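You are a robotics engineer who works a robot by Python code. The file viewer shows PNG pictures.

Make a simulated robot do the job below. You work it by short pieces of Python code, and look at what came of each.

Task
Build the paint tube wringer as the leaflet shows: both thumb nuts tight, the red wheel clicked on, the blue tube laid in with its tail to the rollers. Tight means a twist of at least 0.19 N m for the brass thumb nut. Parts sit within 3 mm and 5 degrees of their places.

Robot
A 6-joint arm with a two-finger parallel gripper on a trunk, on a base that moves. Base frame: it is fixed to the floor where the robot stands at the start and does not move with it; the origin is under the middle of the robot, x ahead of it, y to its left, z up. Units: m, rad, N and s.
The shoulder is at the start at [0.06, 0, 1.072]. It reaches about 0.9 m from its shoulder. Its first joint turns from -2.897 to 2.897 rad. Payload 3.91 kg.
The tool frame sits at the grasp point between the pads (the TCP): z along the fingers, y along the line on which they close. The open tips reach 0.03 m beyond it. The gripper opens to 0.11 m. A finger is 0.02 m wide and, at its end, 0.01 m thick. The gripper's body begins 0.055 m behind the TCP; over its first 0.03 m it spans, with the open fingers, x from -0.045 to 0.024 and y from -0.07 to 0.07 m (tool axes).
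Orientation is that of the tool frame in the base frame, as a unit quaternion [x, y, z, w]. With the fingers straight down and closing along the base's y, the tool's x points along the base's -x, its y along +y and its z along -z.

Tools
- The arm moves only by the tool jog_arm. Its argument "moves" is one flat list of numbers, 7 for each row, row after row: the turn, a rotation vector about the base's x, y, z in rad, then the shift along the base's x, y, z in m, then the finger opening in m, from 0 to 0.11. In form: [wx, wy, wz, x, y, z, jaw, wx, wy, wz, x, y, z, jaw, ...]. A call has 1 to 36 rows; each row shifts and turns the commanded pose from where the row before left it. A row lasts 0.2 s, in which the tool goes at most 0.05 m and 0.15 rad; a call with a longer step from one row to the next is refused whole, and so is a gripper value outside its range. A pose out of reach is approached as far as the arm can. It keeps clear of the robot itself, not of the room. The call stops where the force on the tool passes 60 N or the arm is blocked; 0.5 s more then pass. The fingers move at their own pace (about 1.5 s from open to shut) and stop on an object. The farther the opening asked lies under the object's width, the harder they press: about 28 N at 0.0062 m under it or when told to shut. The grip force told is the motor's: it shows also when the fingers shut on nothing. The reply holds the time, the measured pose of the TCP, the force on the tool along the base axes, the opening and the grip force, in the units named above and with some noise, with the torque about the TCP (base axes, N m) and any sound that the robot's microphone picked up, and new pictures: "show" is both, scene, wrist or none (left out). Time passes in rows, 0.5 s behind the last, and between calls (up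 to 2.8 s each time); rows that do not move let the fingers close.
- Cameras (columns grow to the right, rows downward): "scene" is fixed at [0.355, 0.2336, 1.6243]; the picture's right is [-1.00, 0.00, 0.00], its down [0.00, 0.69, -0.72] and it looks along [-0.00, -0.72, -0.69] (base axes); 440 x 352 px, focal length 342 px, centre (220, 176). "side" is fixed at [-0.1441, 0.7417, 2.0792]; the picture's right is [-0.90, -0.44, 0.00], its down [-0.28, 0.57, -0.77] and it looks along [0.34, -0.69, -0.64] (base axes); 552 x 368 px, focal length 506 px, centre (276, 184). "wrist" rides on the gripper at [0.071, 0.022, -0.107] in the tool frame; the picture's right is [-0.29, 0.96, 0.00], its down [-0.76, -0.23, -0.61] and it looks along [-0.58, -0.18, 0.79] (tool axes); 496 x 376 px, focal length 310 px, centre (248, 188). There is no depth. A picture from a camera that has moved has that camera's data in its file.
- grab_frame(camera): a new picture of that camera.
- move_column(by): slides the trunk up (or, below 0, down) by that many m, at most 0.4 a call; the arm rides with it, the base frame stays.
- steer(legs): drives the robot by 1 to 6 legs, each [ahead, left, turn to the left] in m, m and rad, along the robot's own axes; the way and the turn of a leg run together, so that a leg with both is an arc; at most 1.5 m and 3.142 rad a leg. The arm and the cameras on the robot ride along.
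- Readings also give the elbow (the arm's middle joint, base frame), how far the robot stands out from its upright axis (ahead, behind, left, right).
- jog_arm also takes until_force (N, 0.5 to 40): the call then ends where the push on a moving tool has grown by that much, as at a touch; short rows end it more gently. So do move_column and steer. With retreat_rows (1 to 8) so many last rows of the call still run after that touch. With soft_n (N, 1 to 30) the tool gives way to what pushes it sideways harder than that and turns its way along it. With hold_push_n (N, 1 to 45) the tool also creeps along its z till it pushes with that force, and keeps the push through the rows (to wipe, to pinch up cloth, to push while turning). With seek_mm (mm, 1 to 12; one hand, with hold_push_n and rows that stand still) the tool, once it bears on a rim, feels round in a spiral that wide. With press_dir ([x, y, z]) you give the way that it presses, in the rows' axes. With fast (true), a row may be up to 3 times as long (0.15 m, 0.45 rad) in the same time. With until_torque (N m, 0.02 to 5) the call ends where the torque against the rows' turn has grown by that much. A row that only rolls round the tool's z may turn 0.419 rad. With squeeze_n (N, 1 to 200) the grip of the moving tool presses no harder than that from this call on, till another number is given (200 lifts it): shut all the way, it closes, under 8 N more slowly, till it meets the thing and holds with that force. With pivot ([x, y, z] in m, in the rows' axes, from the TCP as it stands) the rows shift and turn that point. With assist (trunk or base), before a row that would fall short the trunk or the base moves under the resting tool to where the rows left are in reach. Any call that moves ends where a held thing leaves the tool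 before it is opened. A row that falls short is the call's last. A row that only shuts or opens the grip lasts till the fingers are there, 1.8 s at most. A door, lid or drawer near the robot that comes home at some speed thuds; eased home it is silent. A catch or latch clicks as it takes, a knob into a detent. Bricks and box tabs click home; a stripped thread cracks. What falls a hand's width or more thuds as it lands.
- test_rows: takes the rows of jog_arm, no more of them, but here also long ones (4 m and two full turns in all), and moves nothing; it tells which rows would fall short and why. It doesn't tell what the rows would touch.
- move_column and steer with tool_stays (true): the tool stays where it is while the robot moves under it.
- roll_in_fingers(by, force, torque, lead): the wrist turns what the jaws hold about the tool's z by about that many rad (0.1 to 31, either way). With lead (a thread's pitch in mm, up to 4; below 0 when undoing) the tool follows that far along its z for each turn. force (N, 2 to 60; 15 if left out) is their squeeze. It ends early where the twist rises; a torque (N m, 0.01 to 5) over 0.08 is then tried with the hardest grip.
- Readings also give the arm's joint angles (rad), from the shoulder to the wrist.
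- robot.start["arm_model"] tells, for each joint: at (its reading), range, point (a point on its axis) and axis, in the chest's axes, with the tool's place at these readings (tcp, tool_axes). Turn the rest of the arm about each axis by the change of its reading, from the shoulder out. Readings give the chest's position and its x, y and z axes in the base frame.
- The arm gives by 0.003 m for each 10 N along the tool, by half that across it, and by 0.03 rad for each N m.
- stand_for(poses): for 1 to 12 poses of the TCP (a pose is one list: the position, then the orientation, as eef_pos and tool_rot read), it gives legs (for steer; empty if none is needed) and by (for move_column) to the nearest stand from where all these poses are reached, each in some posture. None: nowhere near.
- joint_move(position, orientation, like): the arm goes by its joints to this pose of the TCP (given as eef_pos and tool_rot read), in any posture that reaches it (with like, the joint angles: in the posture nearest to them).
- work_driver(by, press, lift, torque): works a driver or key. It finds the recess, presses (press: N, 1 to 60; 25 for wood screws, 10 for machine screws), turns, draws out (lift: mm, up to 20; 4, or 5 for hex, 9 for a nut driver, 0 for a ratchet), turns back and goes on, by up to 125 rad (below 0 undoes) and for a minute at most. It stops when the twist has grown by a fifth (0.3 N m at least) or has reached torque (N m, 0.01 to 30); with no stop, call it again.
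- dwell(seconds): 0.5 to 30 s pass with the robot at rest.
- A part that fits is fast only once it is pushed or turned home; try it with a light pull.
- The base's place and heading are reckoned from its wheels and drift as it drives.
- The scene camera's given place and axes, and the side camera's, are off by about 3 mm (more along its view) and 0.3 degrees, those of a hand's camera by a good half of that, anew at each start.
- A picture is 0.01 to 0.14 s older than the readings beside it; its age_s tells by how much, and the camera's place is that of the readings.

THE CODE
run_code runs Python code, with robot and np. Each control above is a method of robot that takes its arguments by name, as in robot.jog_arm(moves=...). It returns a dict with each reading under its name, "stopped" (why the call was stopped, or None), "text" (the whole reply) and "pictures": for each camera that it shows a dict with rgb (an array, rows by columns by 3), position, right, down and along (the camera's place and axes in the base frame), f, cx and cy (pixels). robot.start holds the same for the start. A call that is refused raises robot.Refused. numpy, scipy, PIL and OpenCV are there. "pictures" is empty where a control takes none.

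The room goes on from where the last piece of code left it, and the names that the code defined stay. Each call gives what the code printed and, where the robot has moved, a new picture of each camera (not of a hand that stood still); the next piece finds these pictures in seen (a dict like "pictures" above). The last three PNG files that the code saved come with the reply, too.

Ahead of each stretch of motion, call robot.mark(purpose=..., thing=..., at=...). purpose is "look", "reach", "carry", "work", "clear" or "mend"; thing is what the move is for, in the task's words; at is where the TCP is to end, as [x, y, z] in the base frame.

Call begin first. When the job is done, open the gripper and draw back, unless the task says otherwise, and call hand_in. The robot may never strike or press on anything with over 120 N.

Request:
begin()

```text
The code runs in /workdir/runs/start0.
clock: 0.0
eef_pos: [0.0325, -0.4062, 1.1257]
tool_rot: [0.0, 1.0, 0.001, 0.001]
force: [0.3, 0.1, 0.1]
torque: [0.01, 0.0, -0.02]
opening: 0.1098
grip_force: 0.0
joint angles: [1.639, 0.312, 0.0, 1.459, 0.0, 1.37, -1.639]
elbow: [0.0535, -0.0823, 1.4289]
trunk travel left (down, up): [-0.512, 0.078]
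robot x, y, heading: [-0.0001, 0.0003, 0.002]
stands out: [0.296, 0.296, 0.296, 0.476]
chest position: [-0.0001, -0.0004, 1.071]
chest axes: [[1.0, 0.0, 0.0003], [0.0, 1.0, 0.0004], [-0.0003, -0.0004, 1.0]]
at 0 s; pictures: scene, wrist, side
```

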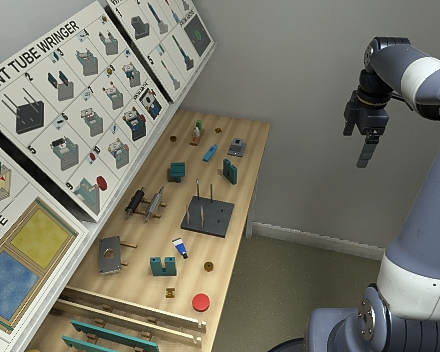

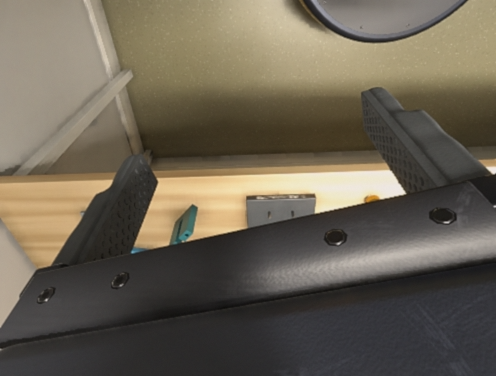

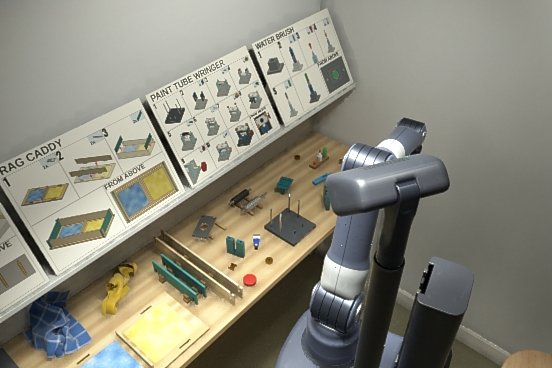

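```python
from PIL import Image
import cv2, json
print(robot.start.keys())
for k,v in robot.start.items():
    if k not in('pictures',): print(k, v)
P=robot.start['pictures']
for k,p in P.items():
    print(k,{a:(b if a!='rgb' else b.shape) for a,b in p.items()})
def crop(p,box,s,name):
    im=Image.fromarray(p['rgb'] if isinstance(p,dict) else p).crop(box)
    im=im.resize((int(im.width*s),int(im.height*s)),Image.BICUBIC); im.save(name)
crop(P['scene'],(0,0,220,230),5,'a.png')
crop(P['scene'],(80,100,280,330),5,'b.png')
crop(P['side'],(130,30,350,310),4,'c.png')
```

```text
dict_keys(['stopped', 'text', 'clock', 'eef_pos', 'tool_rot', 'force', 'torque', 'opening', 'grip_force', 'joint angles', 'elbow', 'trunk travel left (down, up)', 'robot x, y, heading', 'stands out', 'chest position', 'chest axes', 'pictures', 'arm_model'])
stopped None
text clock: 0.0
eef_pos: [0.0325, -0.4062, 1.1257]
tool_rot: [0.0, 1.0, 0.001, 0.001]
force: [0.3, 0.1, 0.1]
torque: [0.01, 0.0, -0.02]
opening: 0.1098
grip_force: 0.0
joint angles: [1.639, 0.312, 0.0, 1.459, 0.0, 1.37, -1.639]
elbow: [0.0535, -0.0823, 1.4289]
trunk travel left (down, up): [-0.512, 0.078]
robot x, y, heading: [-0.0001, 0.0003, 0.002]
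stands out: [0.296, 0.296, 0.296, 0.476]
chest position: [-0.0001, -0.0004, 1.071]
chest axes: [[1.0, 0.0, 0.0003], [0.0, 1.0, 0.0004], [-0.0003, -0.0004, 1.0]]
clock 0.0
eef_pos [0.0325, -0.4062, 1.1257]
tool_rot [0.0, 1.0, 0.001, 0.001]
force [0.3, 0.1, 0.1]
torque [0.01, 0.0, -0.02]
opening 0.1098
grip_force 0.0
joint angles [1.639, 0.312, 0.0, 1.459, 0.0, 1.37, -1.639]
elbow [0.0535, -0.0823, 1.4289]
trunk travel left (down, up) [-0.512, 0.078]
robot x, y, heading [-0.0001, 0.0003, 0.002]
stands out [0.296, 0.296, 0.296, 0.476]
chest position [-0.0001, -0.0004, 1.071]
chest axes [[1.0, 0.0, 0.0003], [0.0, 1.0, 0.0004], [-0.0003, -0.0004, 1.0]]
arm_model {'at': [1.63956, 0.31224, 0.0, 1.45979, -0.00017, 1.36956, -1.63939], 'range': [[-2.86234, 2.86234], [-1.46608, 2.05949], [0.0, 0.0], [0.03491, 2.6529], [-2.86234, 2.86234], [-2.00713, 2.00713], [-3.00197, 3.00197]], 'point': [[0.0603, 0.0003, -0.1655], [0.0604, 0.0004, 0.0001], [0.0581, -0.033, 0.1041], [0.0548, -0.0826, 0.3558], [0.0479, -0.1817, 0.3049], [0.0325, -0.4051, 0.2593], [0.0325, -0.4051, 0.1893]], 'axis': [[-0.0003, -0.0004, -1.0], [0.9976, -0.0687, -0.0003], [0.0, 0.0, 0.0], [0.9976, -0.0687, -0.0003], [-0.0674, -0.9776, -0.1995], [0.9976, -0.0687, -0.0004], [-0.0004, -0.0003, -1.0]], 'slides': [False, False, False, False, False, False, False], 'tcp': [0.0324, -0.4051, 0.0543], 'tool_axes': [[-1.0, 0.0001, 0.0004], [0.0001, 1.0, -0.0003], [-0.0004, -0.0003, -1.0]]}
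scene {'position': array([0.355 , 0.2336, 1.6243]), 'right': array([-1.    ,  0.0014,  0.    ]), 'down': array([ 0.001 ,  0.6946, -0.7194]), 'along': array([-0.001 , -0.7194, -0.6946]), 'f': 341.9, 'cx': 220.0, 'cy': 176.0, 'age_s': 0.043, 'rgb': (352, 440, 3)}
wrist {'position': array([-0.038 , -0.3839,  1.2308]), 'right': array([0.2899, 0.957 , 0.0015]), 'down': array([ 0.7595, -0.231 ,  0.6082]), 'along': array([ 0.5824, -0.1752, -0.7938]), 'f': 309.5, 'cx': 248.0, 'cy': 188.0, 'age_s': 0.025, 'rgb': (376, 496, 3)}
side {'position': array([-0.1441,  0.7417,  2.0792]), 'right': array([-0.8967, -0.4426,  0.    ]), 'down': array([-0.2833,  0.574 , -0.7683]), 'along': array([ 0.34  , -0.6889, -0.6401]), 'f': 505.5, 'cx': 276.0, 'cy': 184.0, 'age_s': 0.032, 'rgb': (368, 552, 3)}
at 0 s; pictures: a.png, b.png, c.png
```

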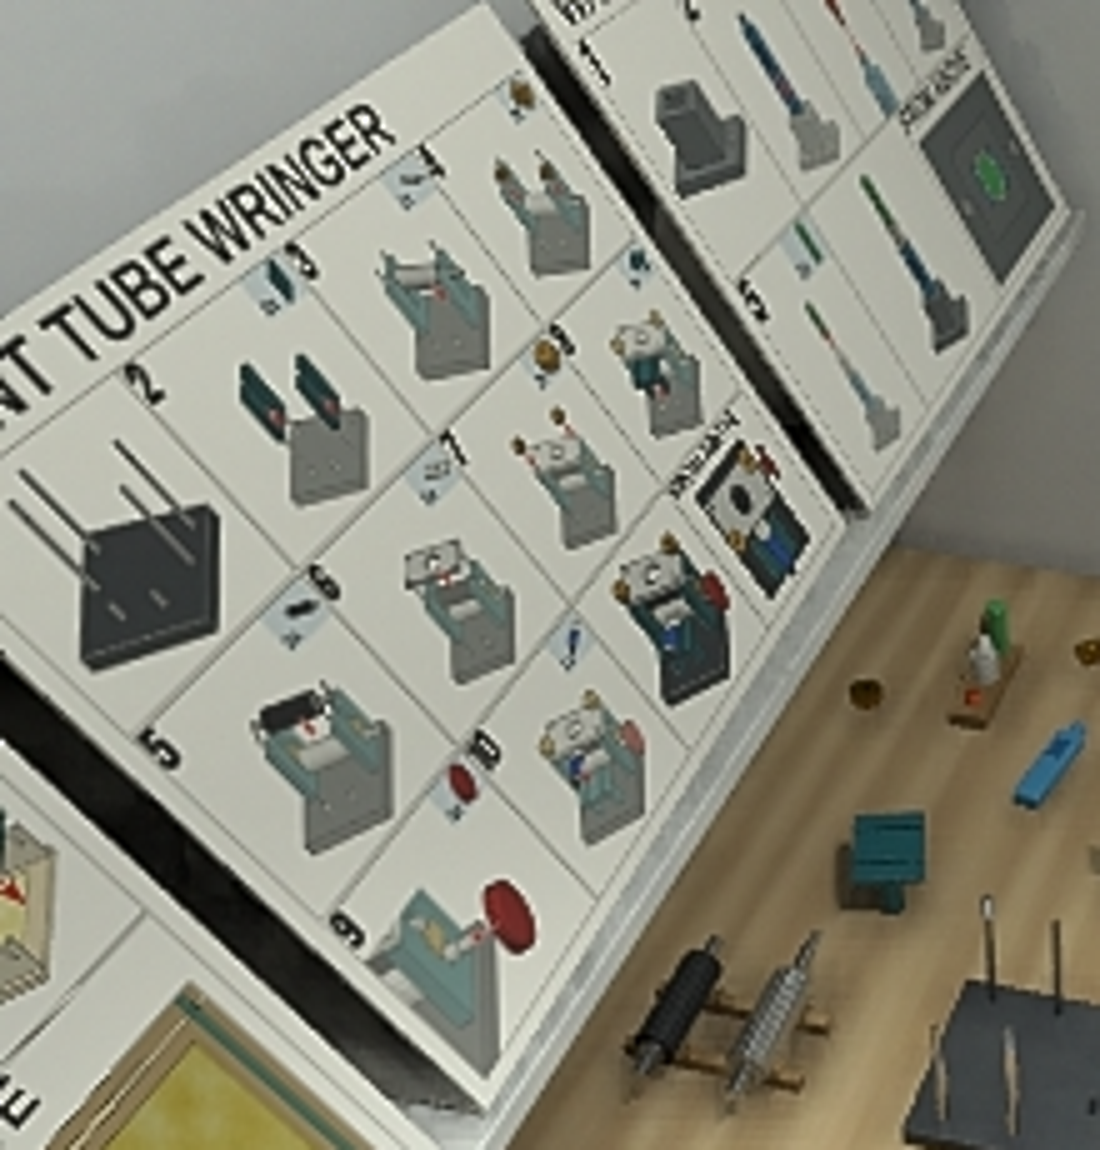

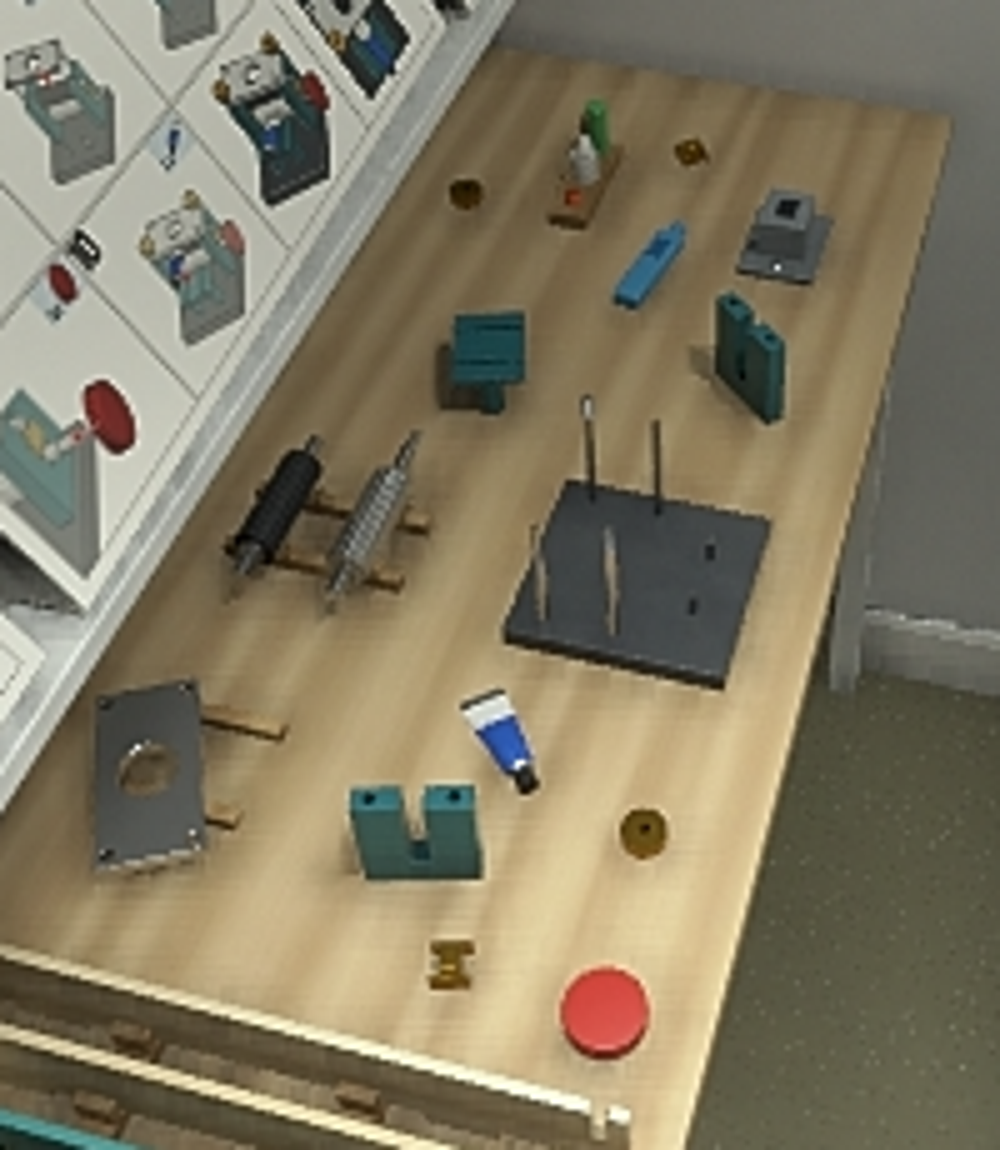

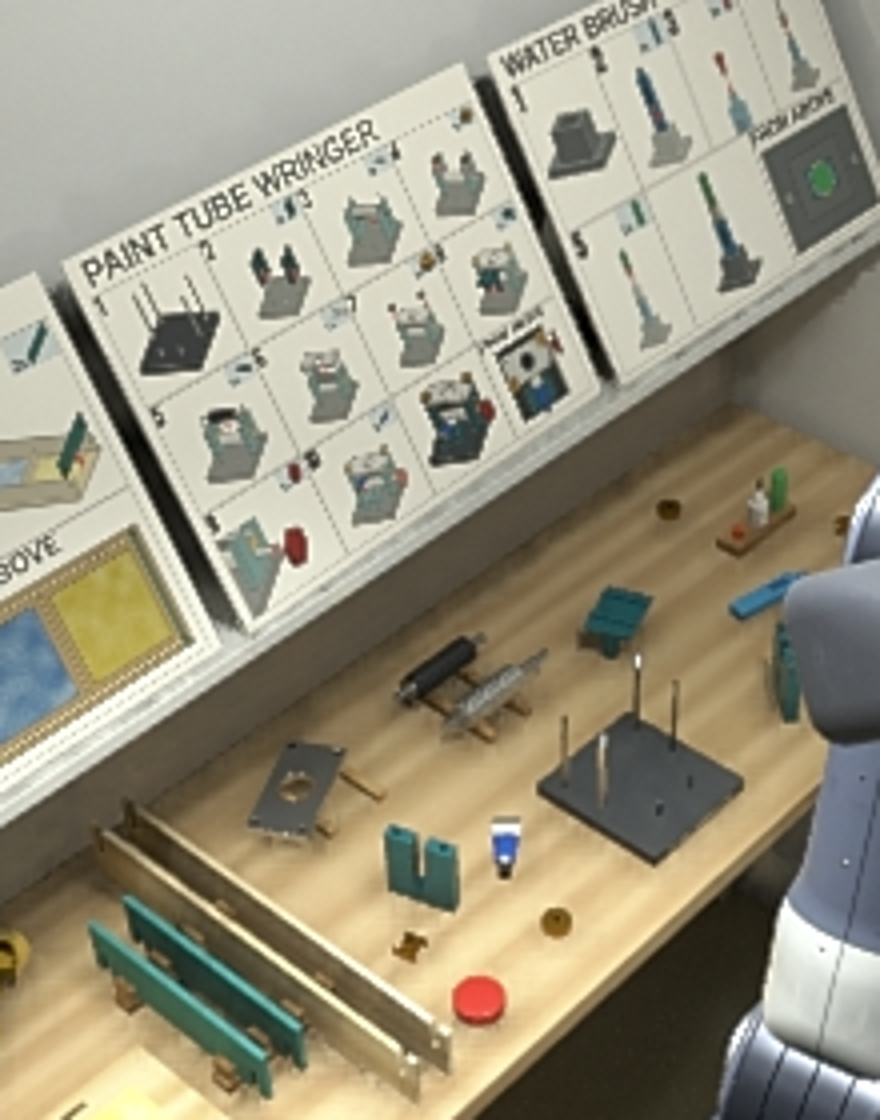

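```python
import time
def avg(cam,n=12):
    acc=None
    for i in range(n):
        r=robot.grab_frame(camera=cam)
        p=r['pictures'][cam]
        acc=p['rgb'].astype(np.float64) if acc is None else acc+p['rgb']
    p=dict(p); p['f64']=acc/n; p['rgb']=np.clip(acc/n+.5,0,255).astype(np.uint8)
    p['reply']={k:v for k,v in r.items() if k!='pictures'}
    return p
t=time.time()
S0=avg('scene',16); D0=avg('side',16)
print(time.time()-t, S0['reply'])
def ray(p,u,v):
    d=p['along']+p['right']*(u-p['cx'])/p['f']+p['down']*(v-p['cy'])/p['f']
    return d/np.linalg.norm(d)
def proj(p,X):
    d=np.asarray(X,float)-p['position']
    z=d@p['along']
    return np.stack([p['cx']+p['f']*(d@p['right'])/z,p['cy']+p['f']*(d@p['down'])/z],-1)
def onz(p,u,v,z):
    d=ray(p,u,v); return p['position']+d*(z-p['position'][2])/d[2]
def tri(obs):
    A=np.zeros((3,3));b=np.zeros(3)
    for p,u,v in obs:
        d=ray(p,u,v);M=np.eye(3)-np.outer(d,d);A+=M;b+=M@p['position']
    X=np.linalg.solve(A,b)
    return X,[np.round(proj(p,X)-[u,v],2) for p,u,v in obs]
np.set_printoptions(precision=4,suppress=True,linewidth=150)
sb=lambda x,y:(S0,80+x/5,100+y/5)
sa=lambda x,y:(S0,x/5,y/5)
sc=lambda x,y:(D0,130+x/4,30+y/4)
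for n,a,b in [('wheel',sb(605,1008),sc(479,997)),('nut',sb(644,829),sc(557,920)),('brassH',sb(451,962),sc(410,945)),('nut2',sb(466,192),sc(668,508)),
  ('base c1',sb(724,680),sc(657,853)),('base c2',sb(770,520),sc(743,781)),('base c3',sb(504,632),sc(538,786)),('base c4',sb(568,481),sc(630,712)),
  ('leafTR',sa(486,3),sc(462,65)),('leafBR',sa(848,520),sc(603,390)),('leafBL',sa(484,1112),sc(250,633))]:
    print(n,*tri([a,b]))
crop(S0,(0,0,220,230),5,'a.png')
crop(S0,(80,100,280,330),5,'b.png')
```

```text
7.805810451507568 {'stopped': None, 'text': 'taken', 'taken': ''}
wheel [ 0.4018 -0.1697  0.7944] [array([ 0.3 , -0.56]), array([-0.37,  0.32])]
nut [ 0.3848 -0.2761  0.7882] [array([ 0.2 , -0.49]), array([-0.28,  0.33])]
brassH [ 0.4837 -0.199   0.7858] [array([ 0.32, -0.52]), array([-0.36,  0.29])]
nut2 [ 0.5387 -0.8432  0.7921] [array([-0.01, -0.09]), array([0. , 0.1])]
base c1 [ 0.3388 -0.3747  0.795 ] [array([ 0.37, -1.3 ]), array([-0.66,  0.94])]
base c2 [ 0.3085 -0.5017  0.788 ] [array([ 0.  , -0.03]), array([0.01, 0.04])]
base c3 [ 0.474  -0.4148  0.7851] [array([ 0.12, -0.38]), array([-0.19,  0.29])]
base c4 [ 0.4418 -0.5422  0.7838] [array([ 0.07, -0.47]), array([-0.18,  0.4 ])]
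leafTR [ 0.6349 -0.6103  1.3684] [array([0.32, 0.29]), array([-0.15, -0.21])]
leafBR [ 0.4933 -0.5869  1.1083] [array([0.14, 0.44]), array([ 0.  , -0.35])]
leafBL [ 0.5939 -0.1846  1.097 ] [array([ 0.4 , -0.71]), array([-0.37,  0.37])]
at 0 s; pictures: a.png, b.png
```

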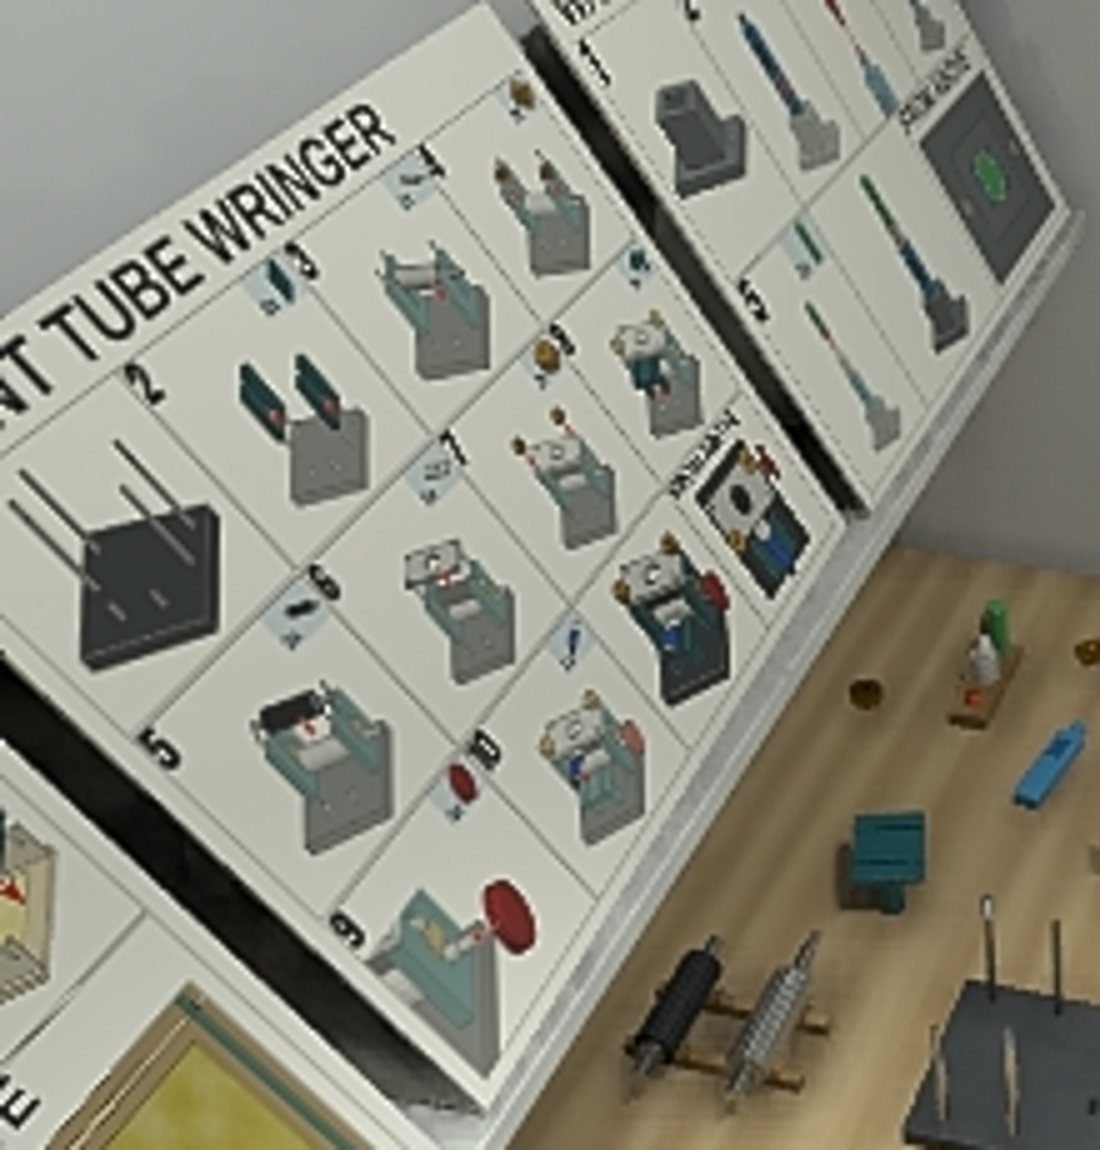

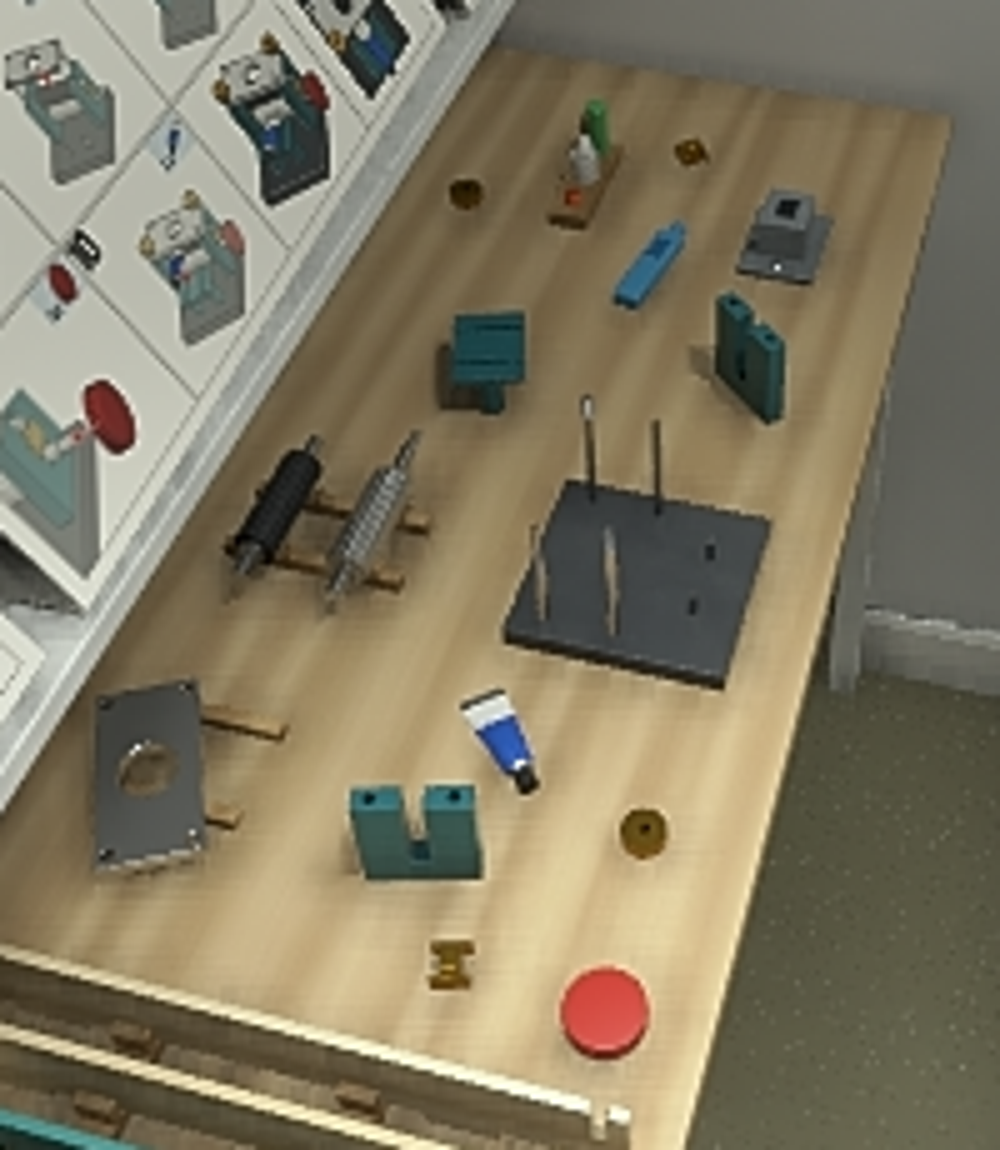

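```python
def rect(p,O,U,V,w,h,interp=cv2.INTER_CUBIC):
    uu,vv=np.meshgrid(np.arange(w)+.5,np.arange(h)+.5)
    X=np.asarray(O)+uu[...,None]*np.asarray(U)/w+vv[...,None]*np.asarray(V)/h
    q=proj(p,X)-.5
    return cv2.remap(p['rgb'],q[...,0].astype(np.float32),q[...,1].astype(np.float32),interp)
TR=np.array([0.6349,-0.6103,1.3684]);BR=np.array([0.4933,-0.5869,1.1083]);BL=np.array([0.5939,-0.1846,1.100])
TL=TR+BL-BR
Image.fromarray(rect(S0,TL,TR-TL,BL-TL,1500,1080,cv2.INTER_LANCZOS4)).save('a.png')
Image.fromarray(rect(D0,TL,TR-TL,BL-TL,1500,1080,cv2.INTER_LANCZOS4)).save('b.png')
A=rect(S0,[0.8,0,0.78],[0,-1.1,0],[-.6,0,0],1320,720);B=rect(D0,[0.8,0,0.78],[0,-1.1,0],[-.6,0,0],1320,720)
Image.fromarray(np.vstack([A,B])).save('c.png')
```

```text
at 0 s; pictures: a.png, b.png, c.png
```

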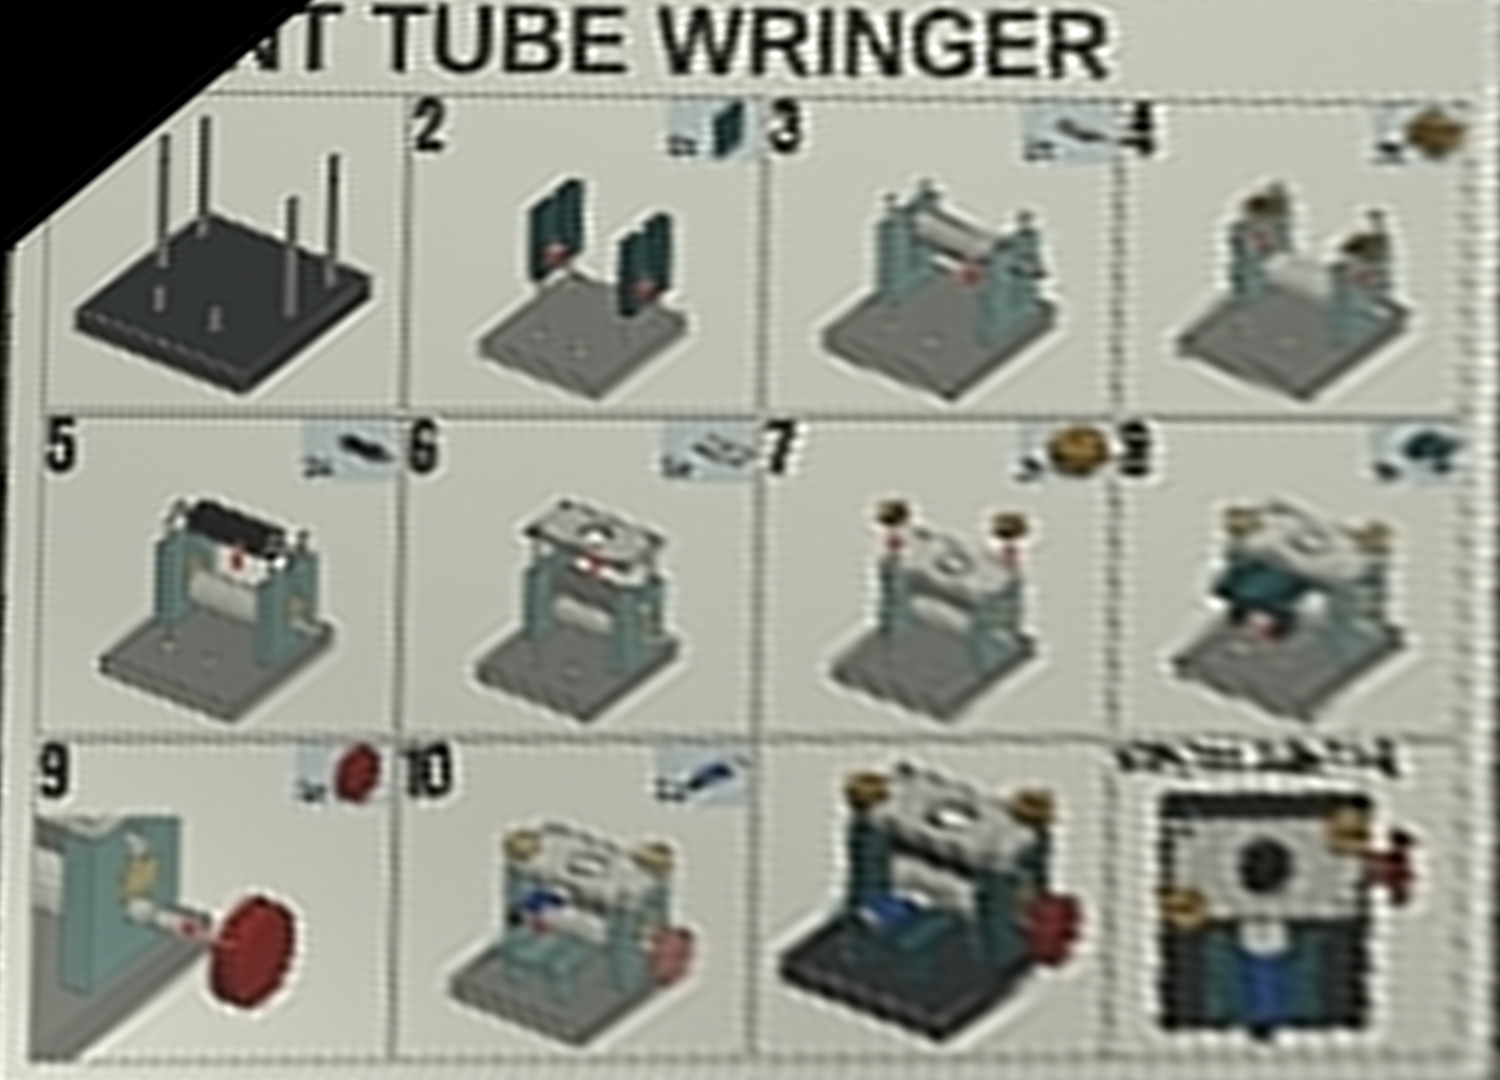

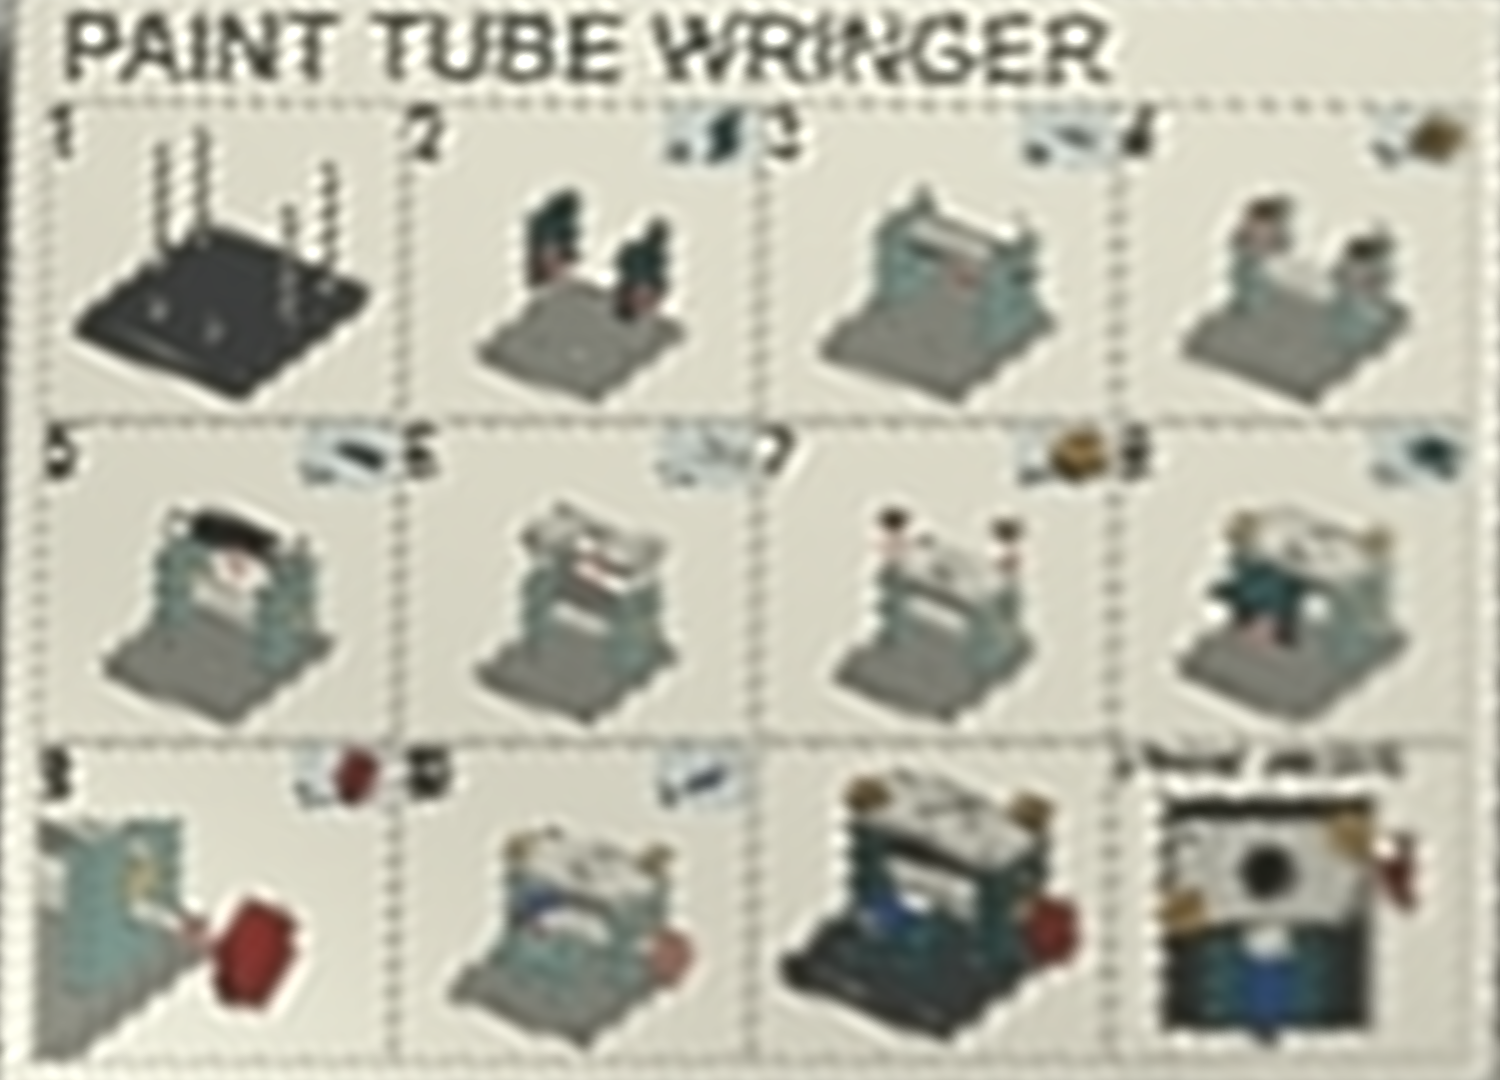

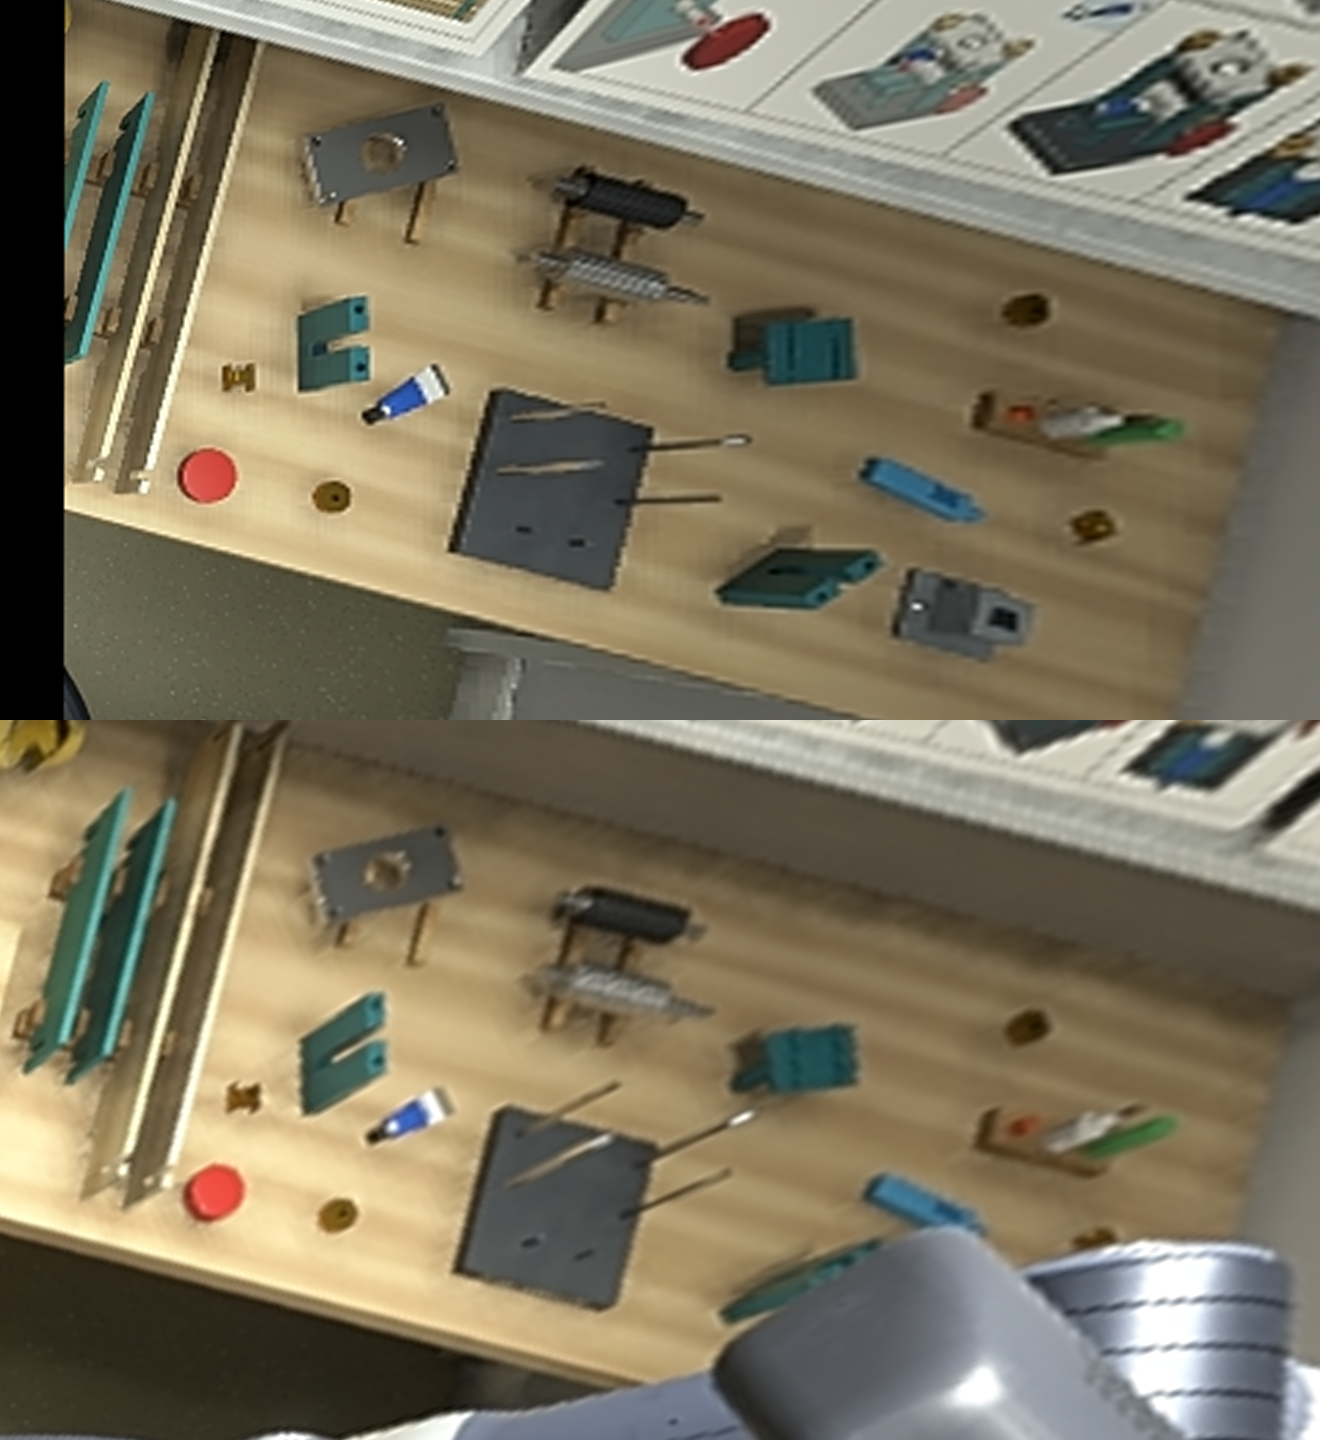

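```python
from PIL import ImageDraw
from scipy.spatial.transform import Rotation as Rot
from scipy.optimize import least_squares
def zoom(p,box,s,name=None,pts=None,lines=None,step=10,gain=1.0,gamma=1.0):
    a=p['rgb'] if isinstance(p,dict) else p
    if gain!=1 or gamma!=1:
        a=p['f64'] if isinstance(p,dict) and 'f64' in p else a
        a=np.clip(255*(a/255.*gain)**gamma,0,255).astype(np.uint8)
    box=[int(b) for b in box]
    im=Image.fromarray(a).crop(box); im=im.resize((int(im.width*s),int(im.height*s)),Image.BICUBIC)
    d=ImageDraw.Draw(im)
    for u in range((box[0]//step+1)*step,box[2],step):
        x=(u-box[0])*s; d.line([x,0,x,6],fill=(255,255,0)); d.text((x+2,6),str(u),fill=(255,255,0))
    for v in range((box[1]//step+1)*step,box[3],step):
        y=(v-box[1])*s; d.line([0,y,6,y],fill=(255,255,0)); d.text((8,y-4),str(v),fill=(255,255,0))
    T=lambda X:(proj(p,X)-box[:2])*s
    if pts is not None:
        for X in pts:
            x,y=T(X); d.line([x-4,y,x+4,y],fill=(255,0,255)); d.line([x,y-4,x,y+4],fill=(255,0,255))
    if lines is not None:
        for L in lines:
            q=T(np.array(L)); d.line([tuple(x) for x in q],fill=(255,0,255))
    if name: im.save(name)
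    return im
AM=robot.start['arm_model']
CH0=np.array(robot.start['chest position'])
pts=[np.array(x)+CH0 for x in AM['point']]+[np.array(AM['tcp'])+CH0]
zoom(S0,(320,20,440,180),7,'a.png',pts=pts,gamma=.7)
zoom(D0,(290,100,490,368),4,'b.png',pts=pts,gamma=.8)
im1=zoom(S0,(140,10,240,130),6);im2=zoom(D0,(290,50,390,170),6)
Image.fromarray(np.hstack([im1,im2])).save('c.png')
```

```text
at 0 s; pictures: a.png, b.png, c.png
```

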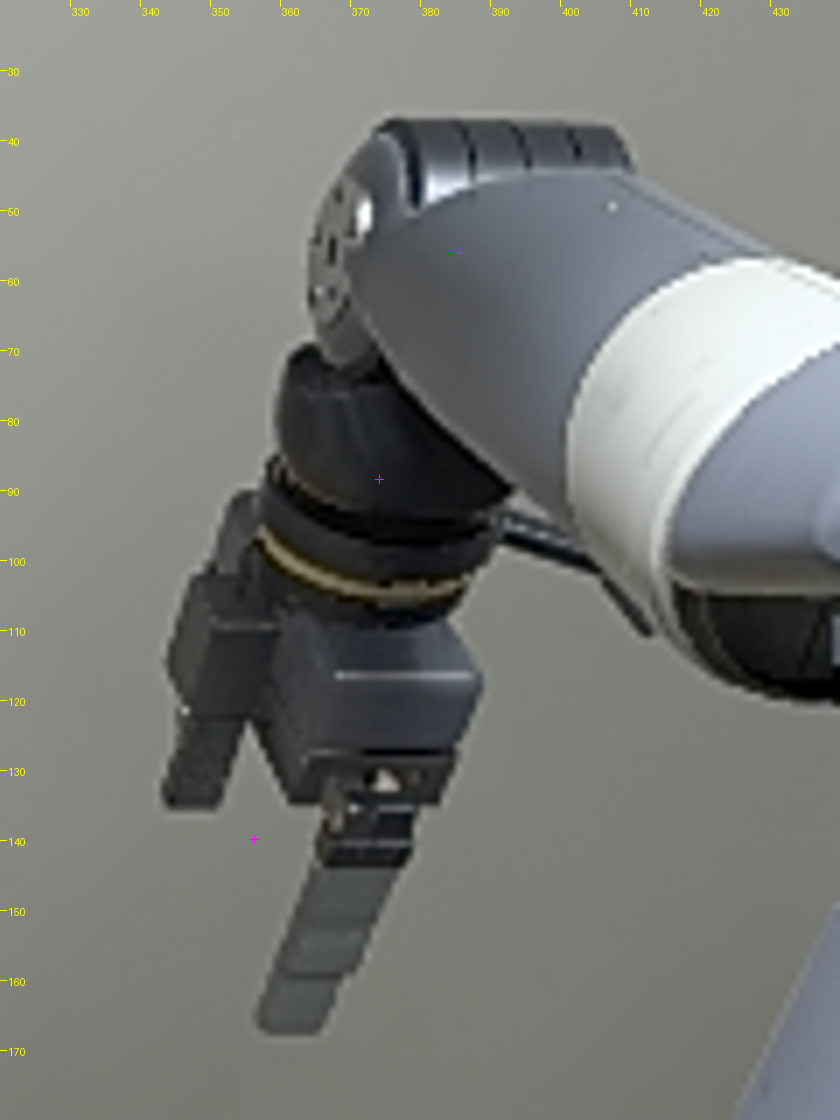

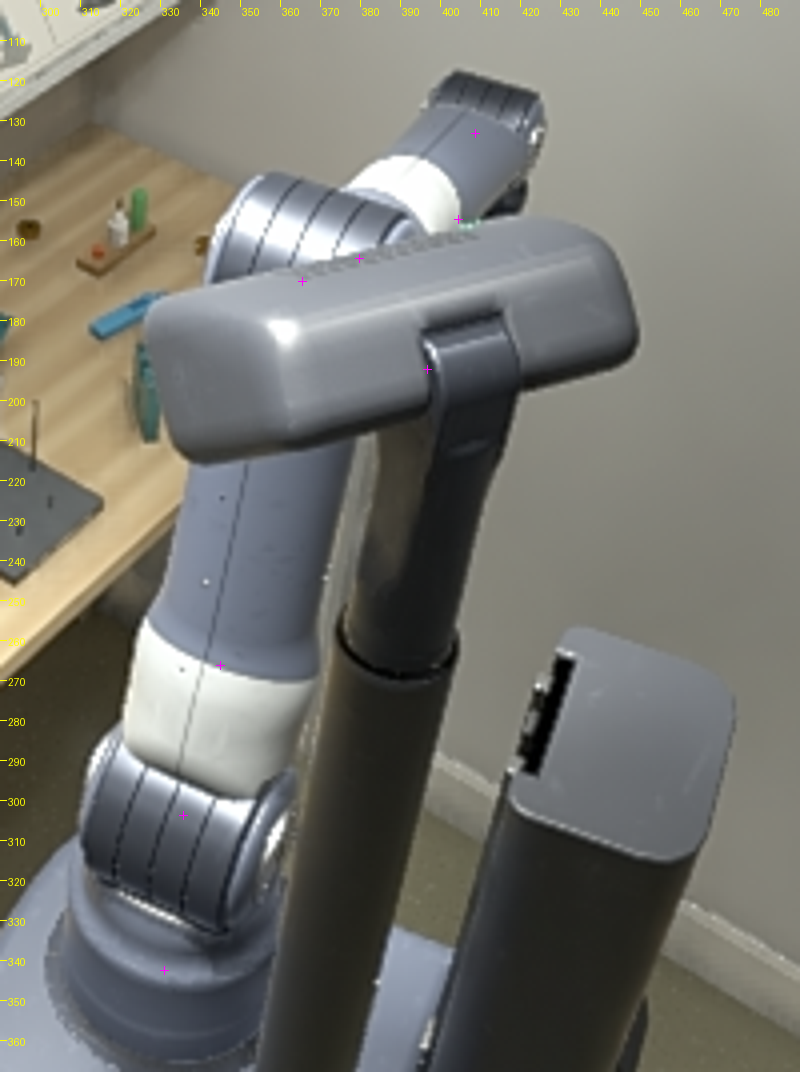

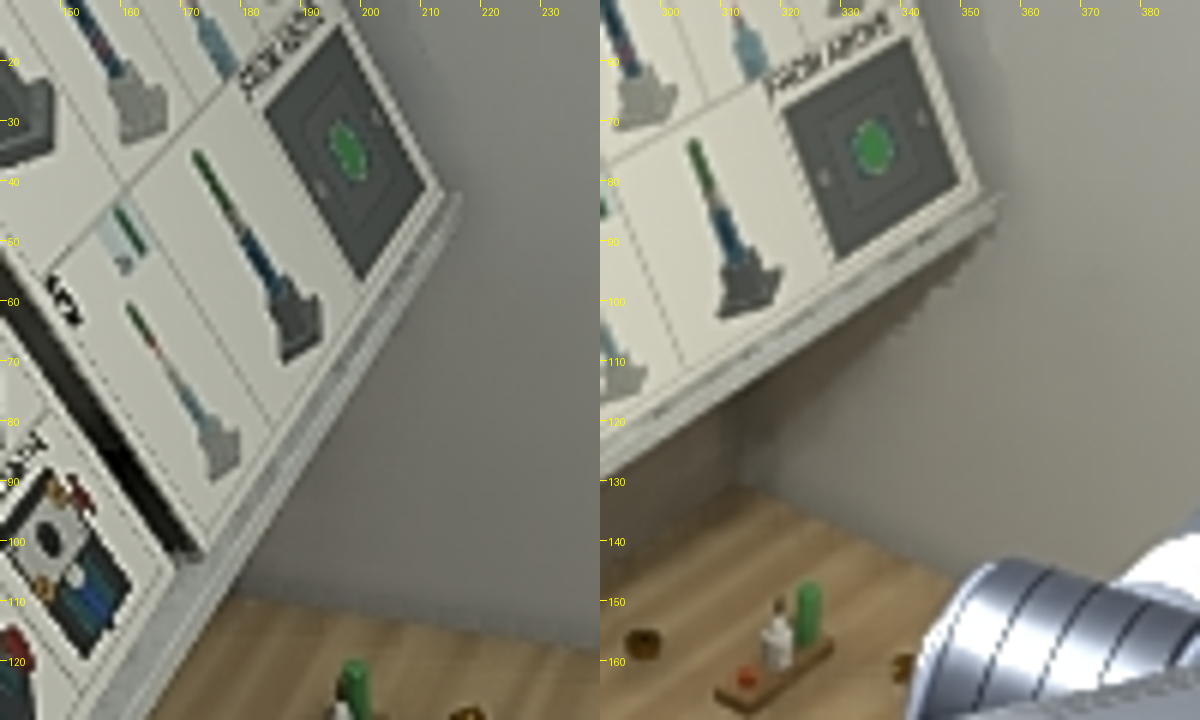

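```python
th=np.radians(14.3); NB=np.array([np.cos(th),-np.sin(th),0]); TB=np.array([np.sin(th),np.cos(th),0])
RB=np.array([NB,TB,[0,0,1]])
for n,a,b in [('ledge top',(216.8,42),(357.5,82)),('ledge bot',(217,47.5),(356.5,87)),('sheet BR',(213.5,42.5),(353.2,81.2)),('green',(198,35.2),(335.5,74.3)),('dark c',(200.3,56.7),(329.5,93.3))]:
    X,r=tri([(S0,*a),(D0,*b)]);print(n,X,RB@X,r)
def two(b1,b2,s,name,S=None,D=None,**k):
    i1=zoom(S or S0,b1,s,**k);i2=zoom(D or D0,b2,s,**k)
    W=Image.new('RGB',(i1.width+i2.width,max(i1.height,i2.height)));W.paste(i1,(0,0));W.paste(i2,(i1.width,0));W.save(name)
two((160,150,245,245),(255,165,335,255),9,'a.png',gamma=.8)
two((140,230,225,320),(215,225,285,295),9,'b.png',gamma=.8)
two((90,175,175,285),(185,180,275,250),8,'c.png',gamma=.8)
```

```text
ledge top [ 0.3652 -1.025   1.1008] [ 0.6071 -0.903   1.1008] [array([-0.02, -0.06]), array([0.03, 0.06])]
ledge bot [ 0.3644 -1.0157  1.0836] [ 0.6039 -0.8942  1.0836] [array([0.02, 0.04]), array([ 0.01, -0.03])]
sheet BR [ 0.3779 -1.0087  1.1073] [ 0.6153 -0.8842  1.1073] [array([-0.21, -0.5 ]), array([0.11, 0.48])]
green [ 0.4283 -0.933   1.1627] [ 0.6455 -0.7983  1.1627] [array([-0.08, -0.17]), array([0.06, 0.16])]
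dark c [ 0.4188 -0.854   1.1232] [ 0.6168 -0.7241  1.1232] [array([-0.06, -0.13]), array([0.04, 0.13])]
at 0 s; pictures: a.png, b.png, c.png
```

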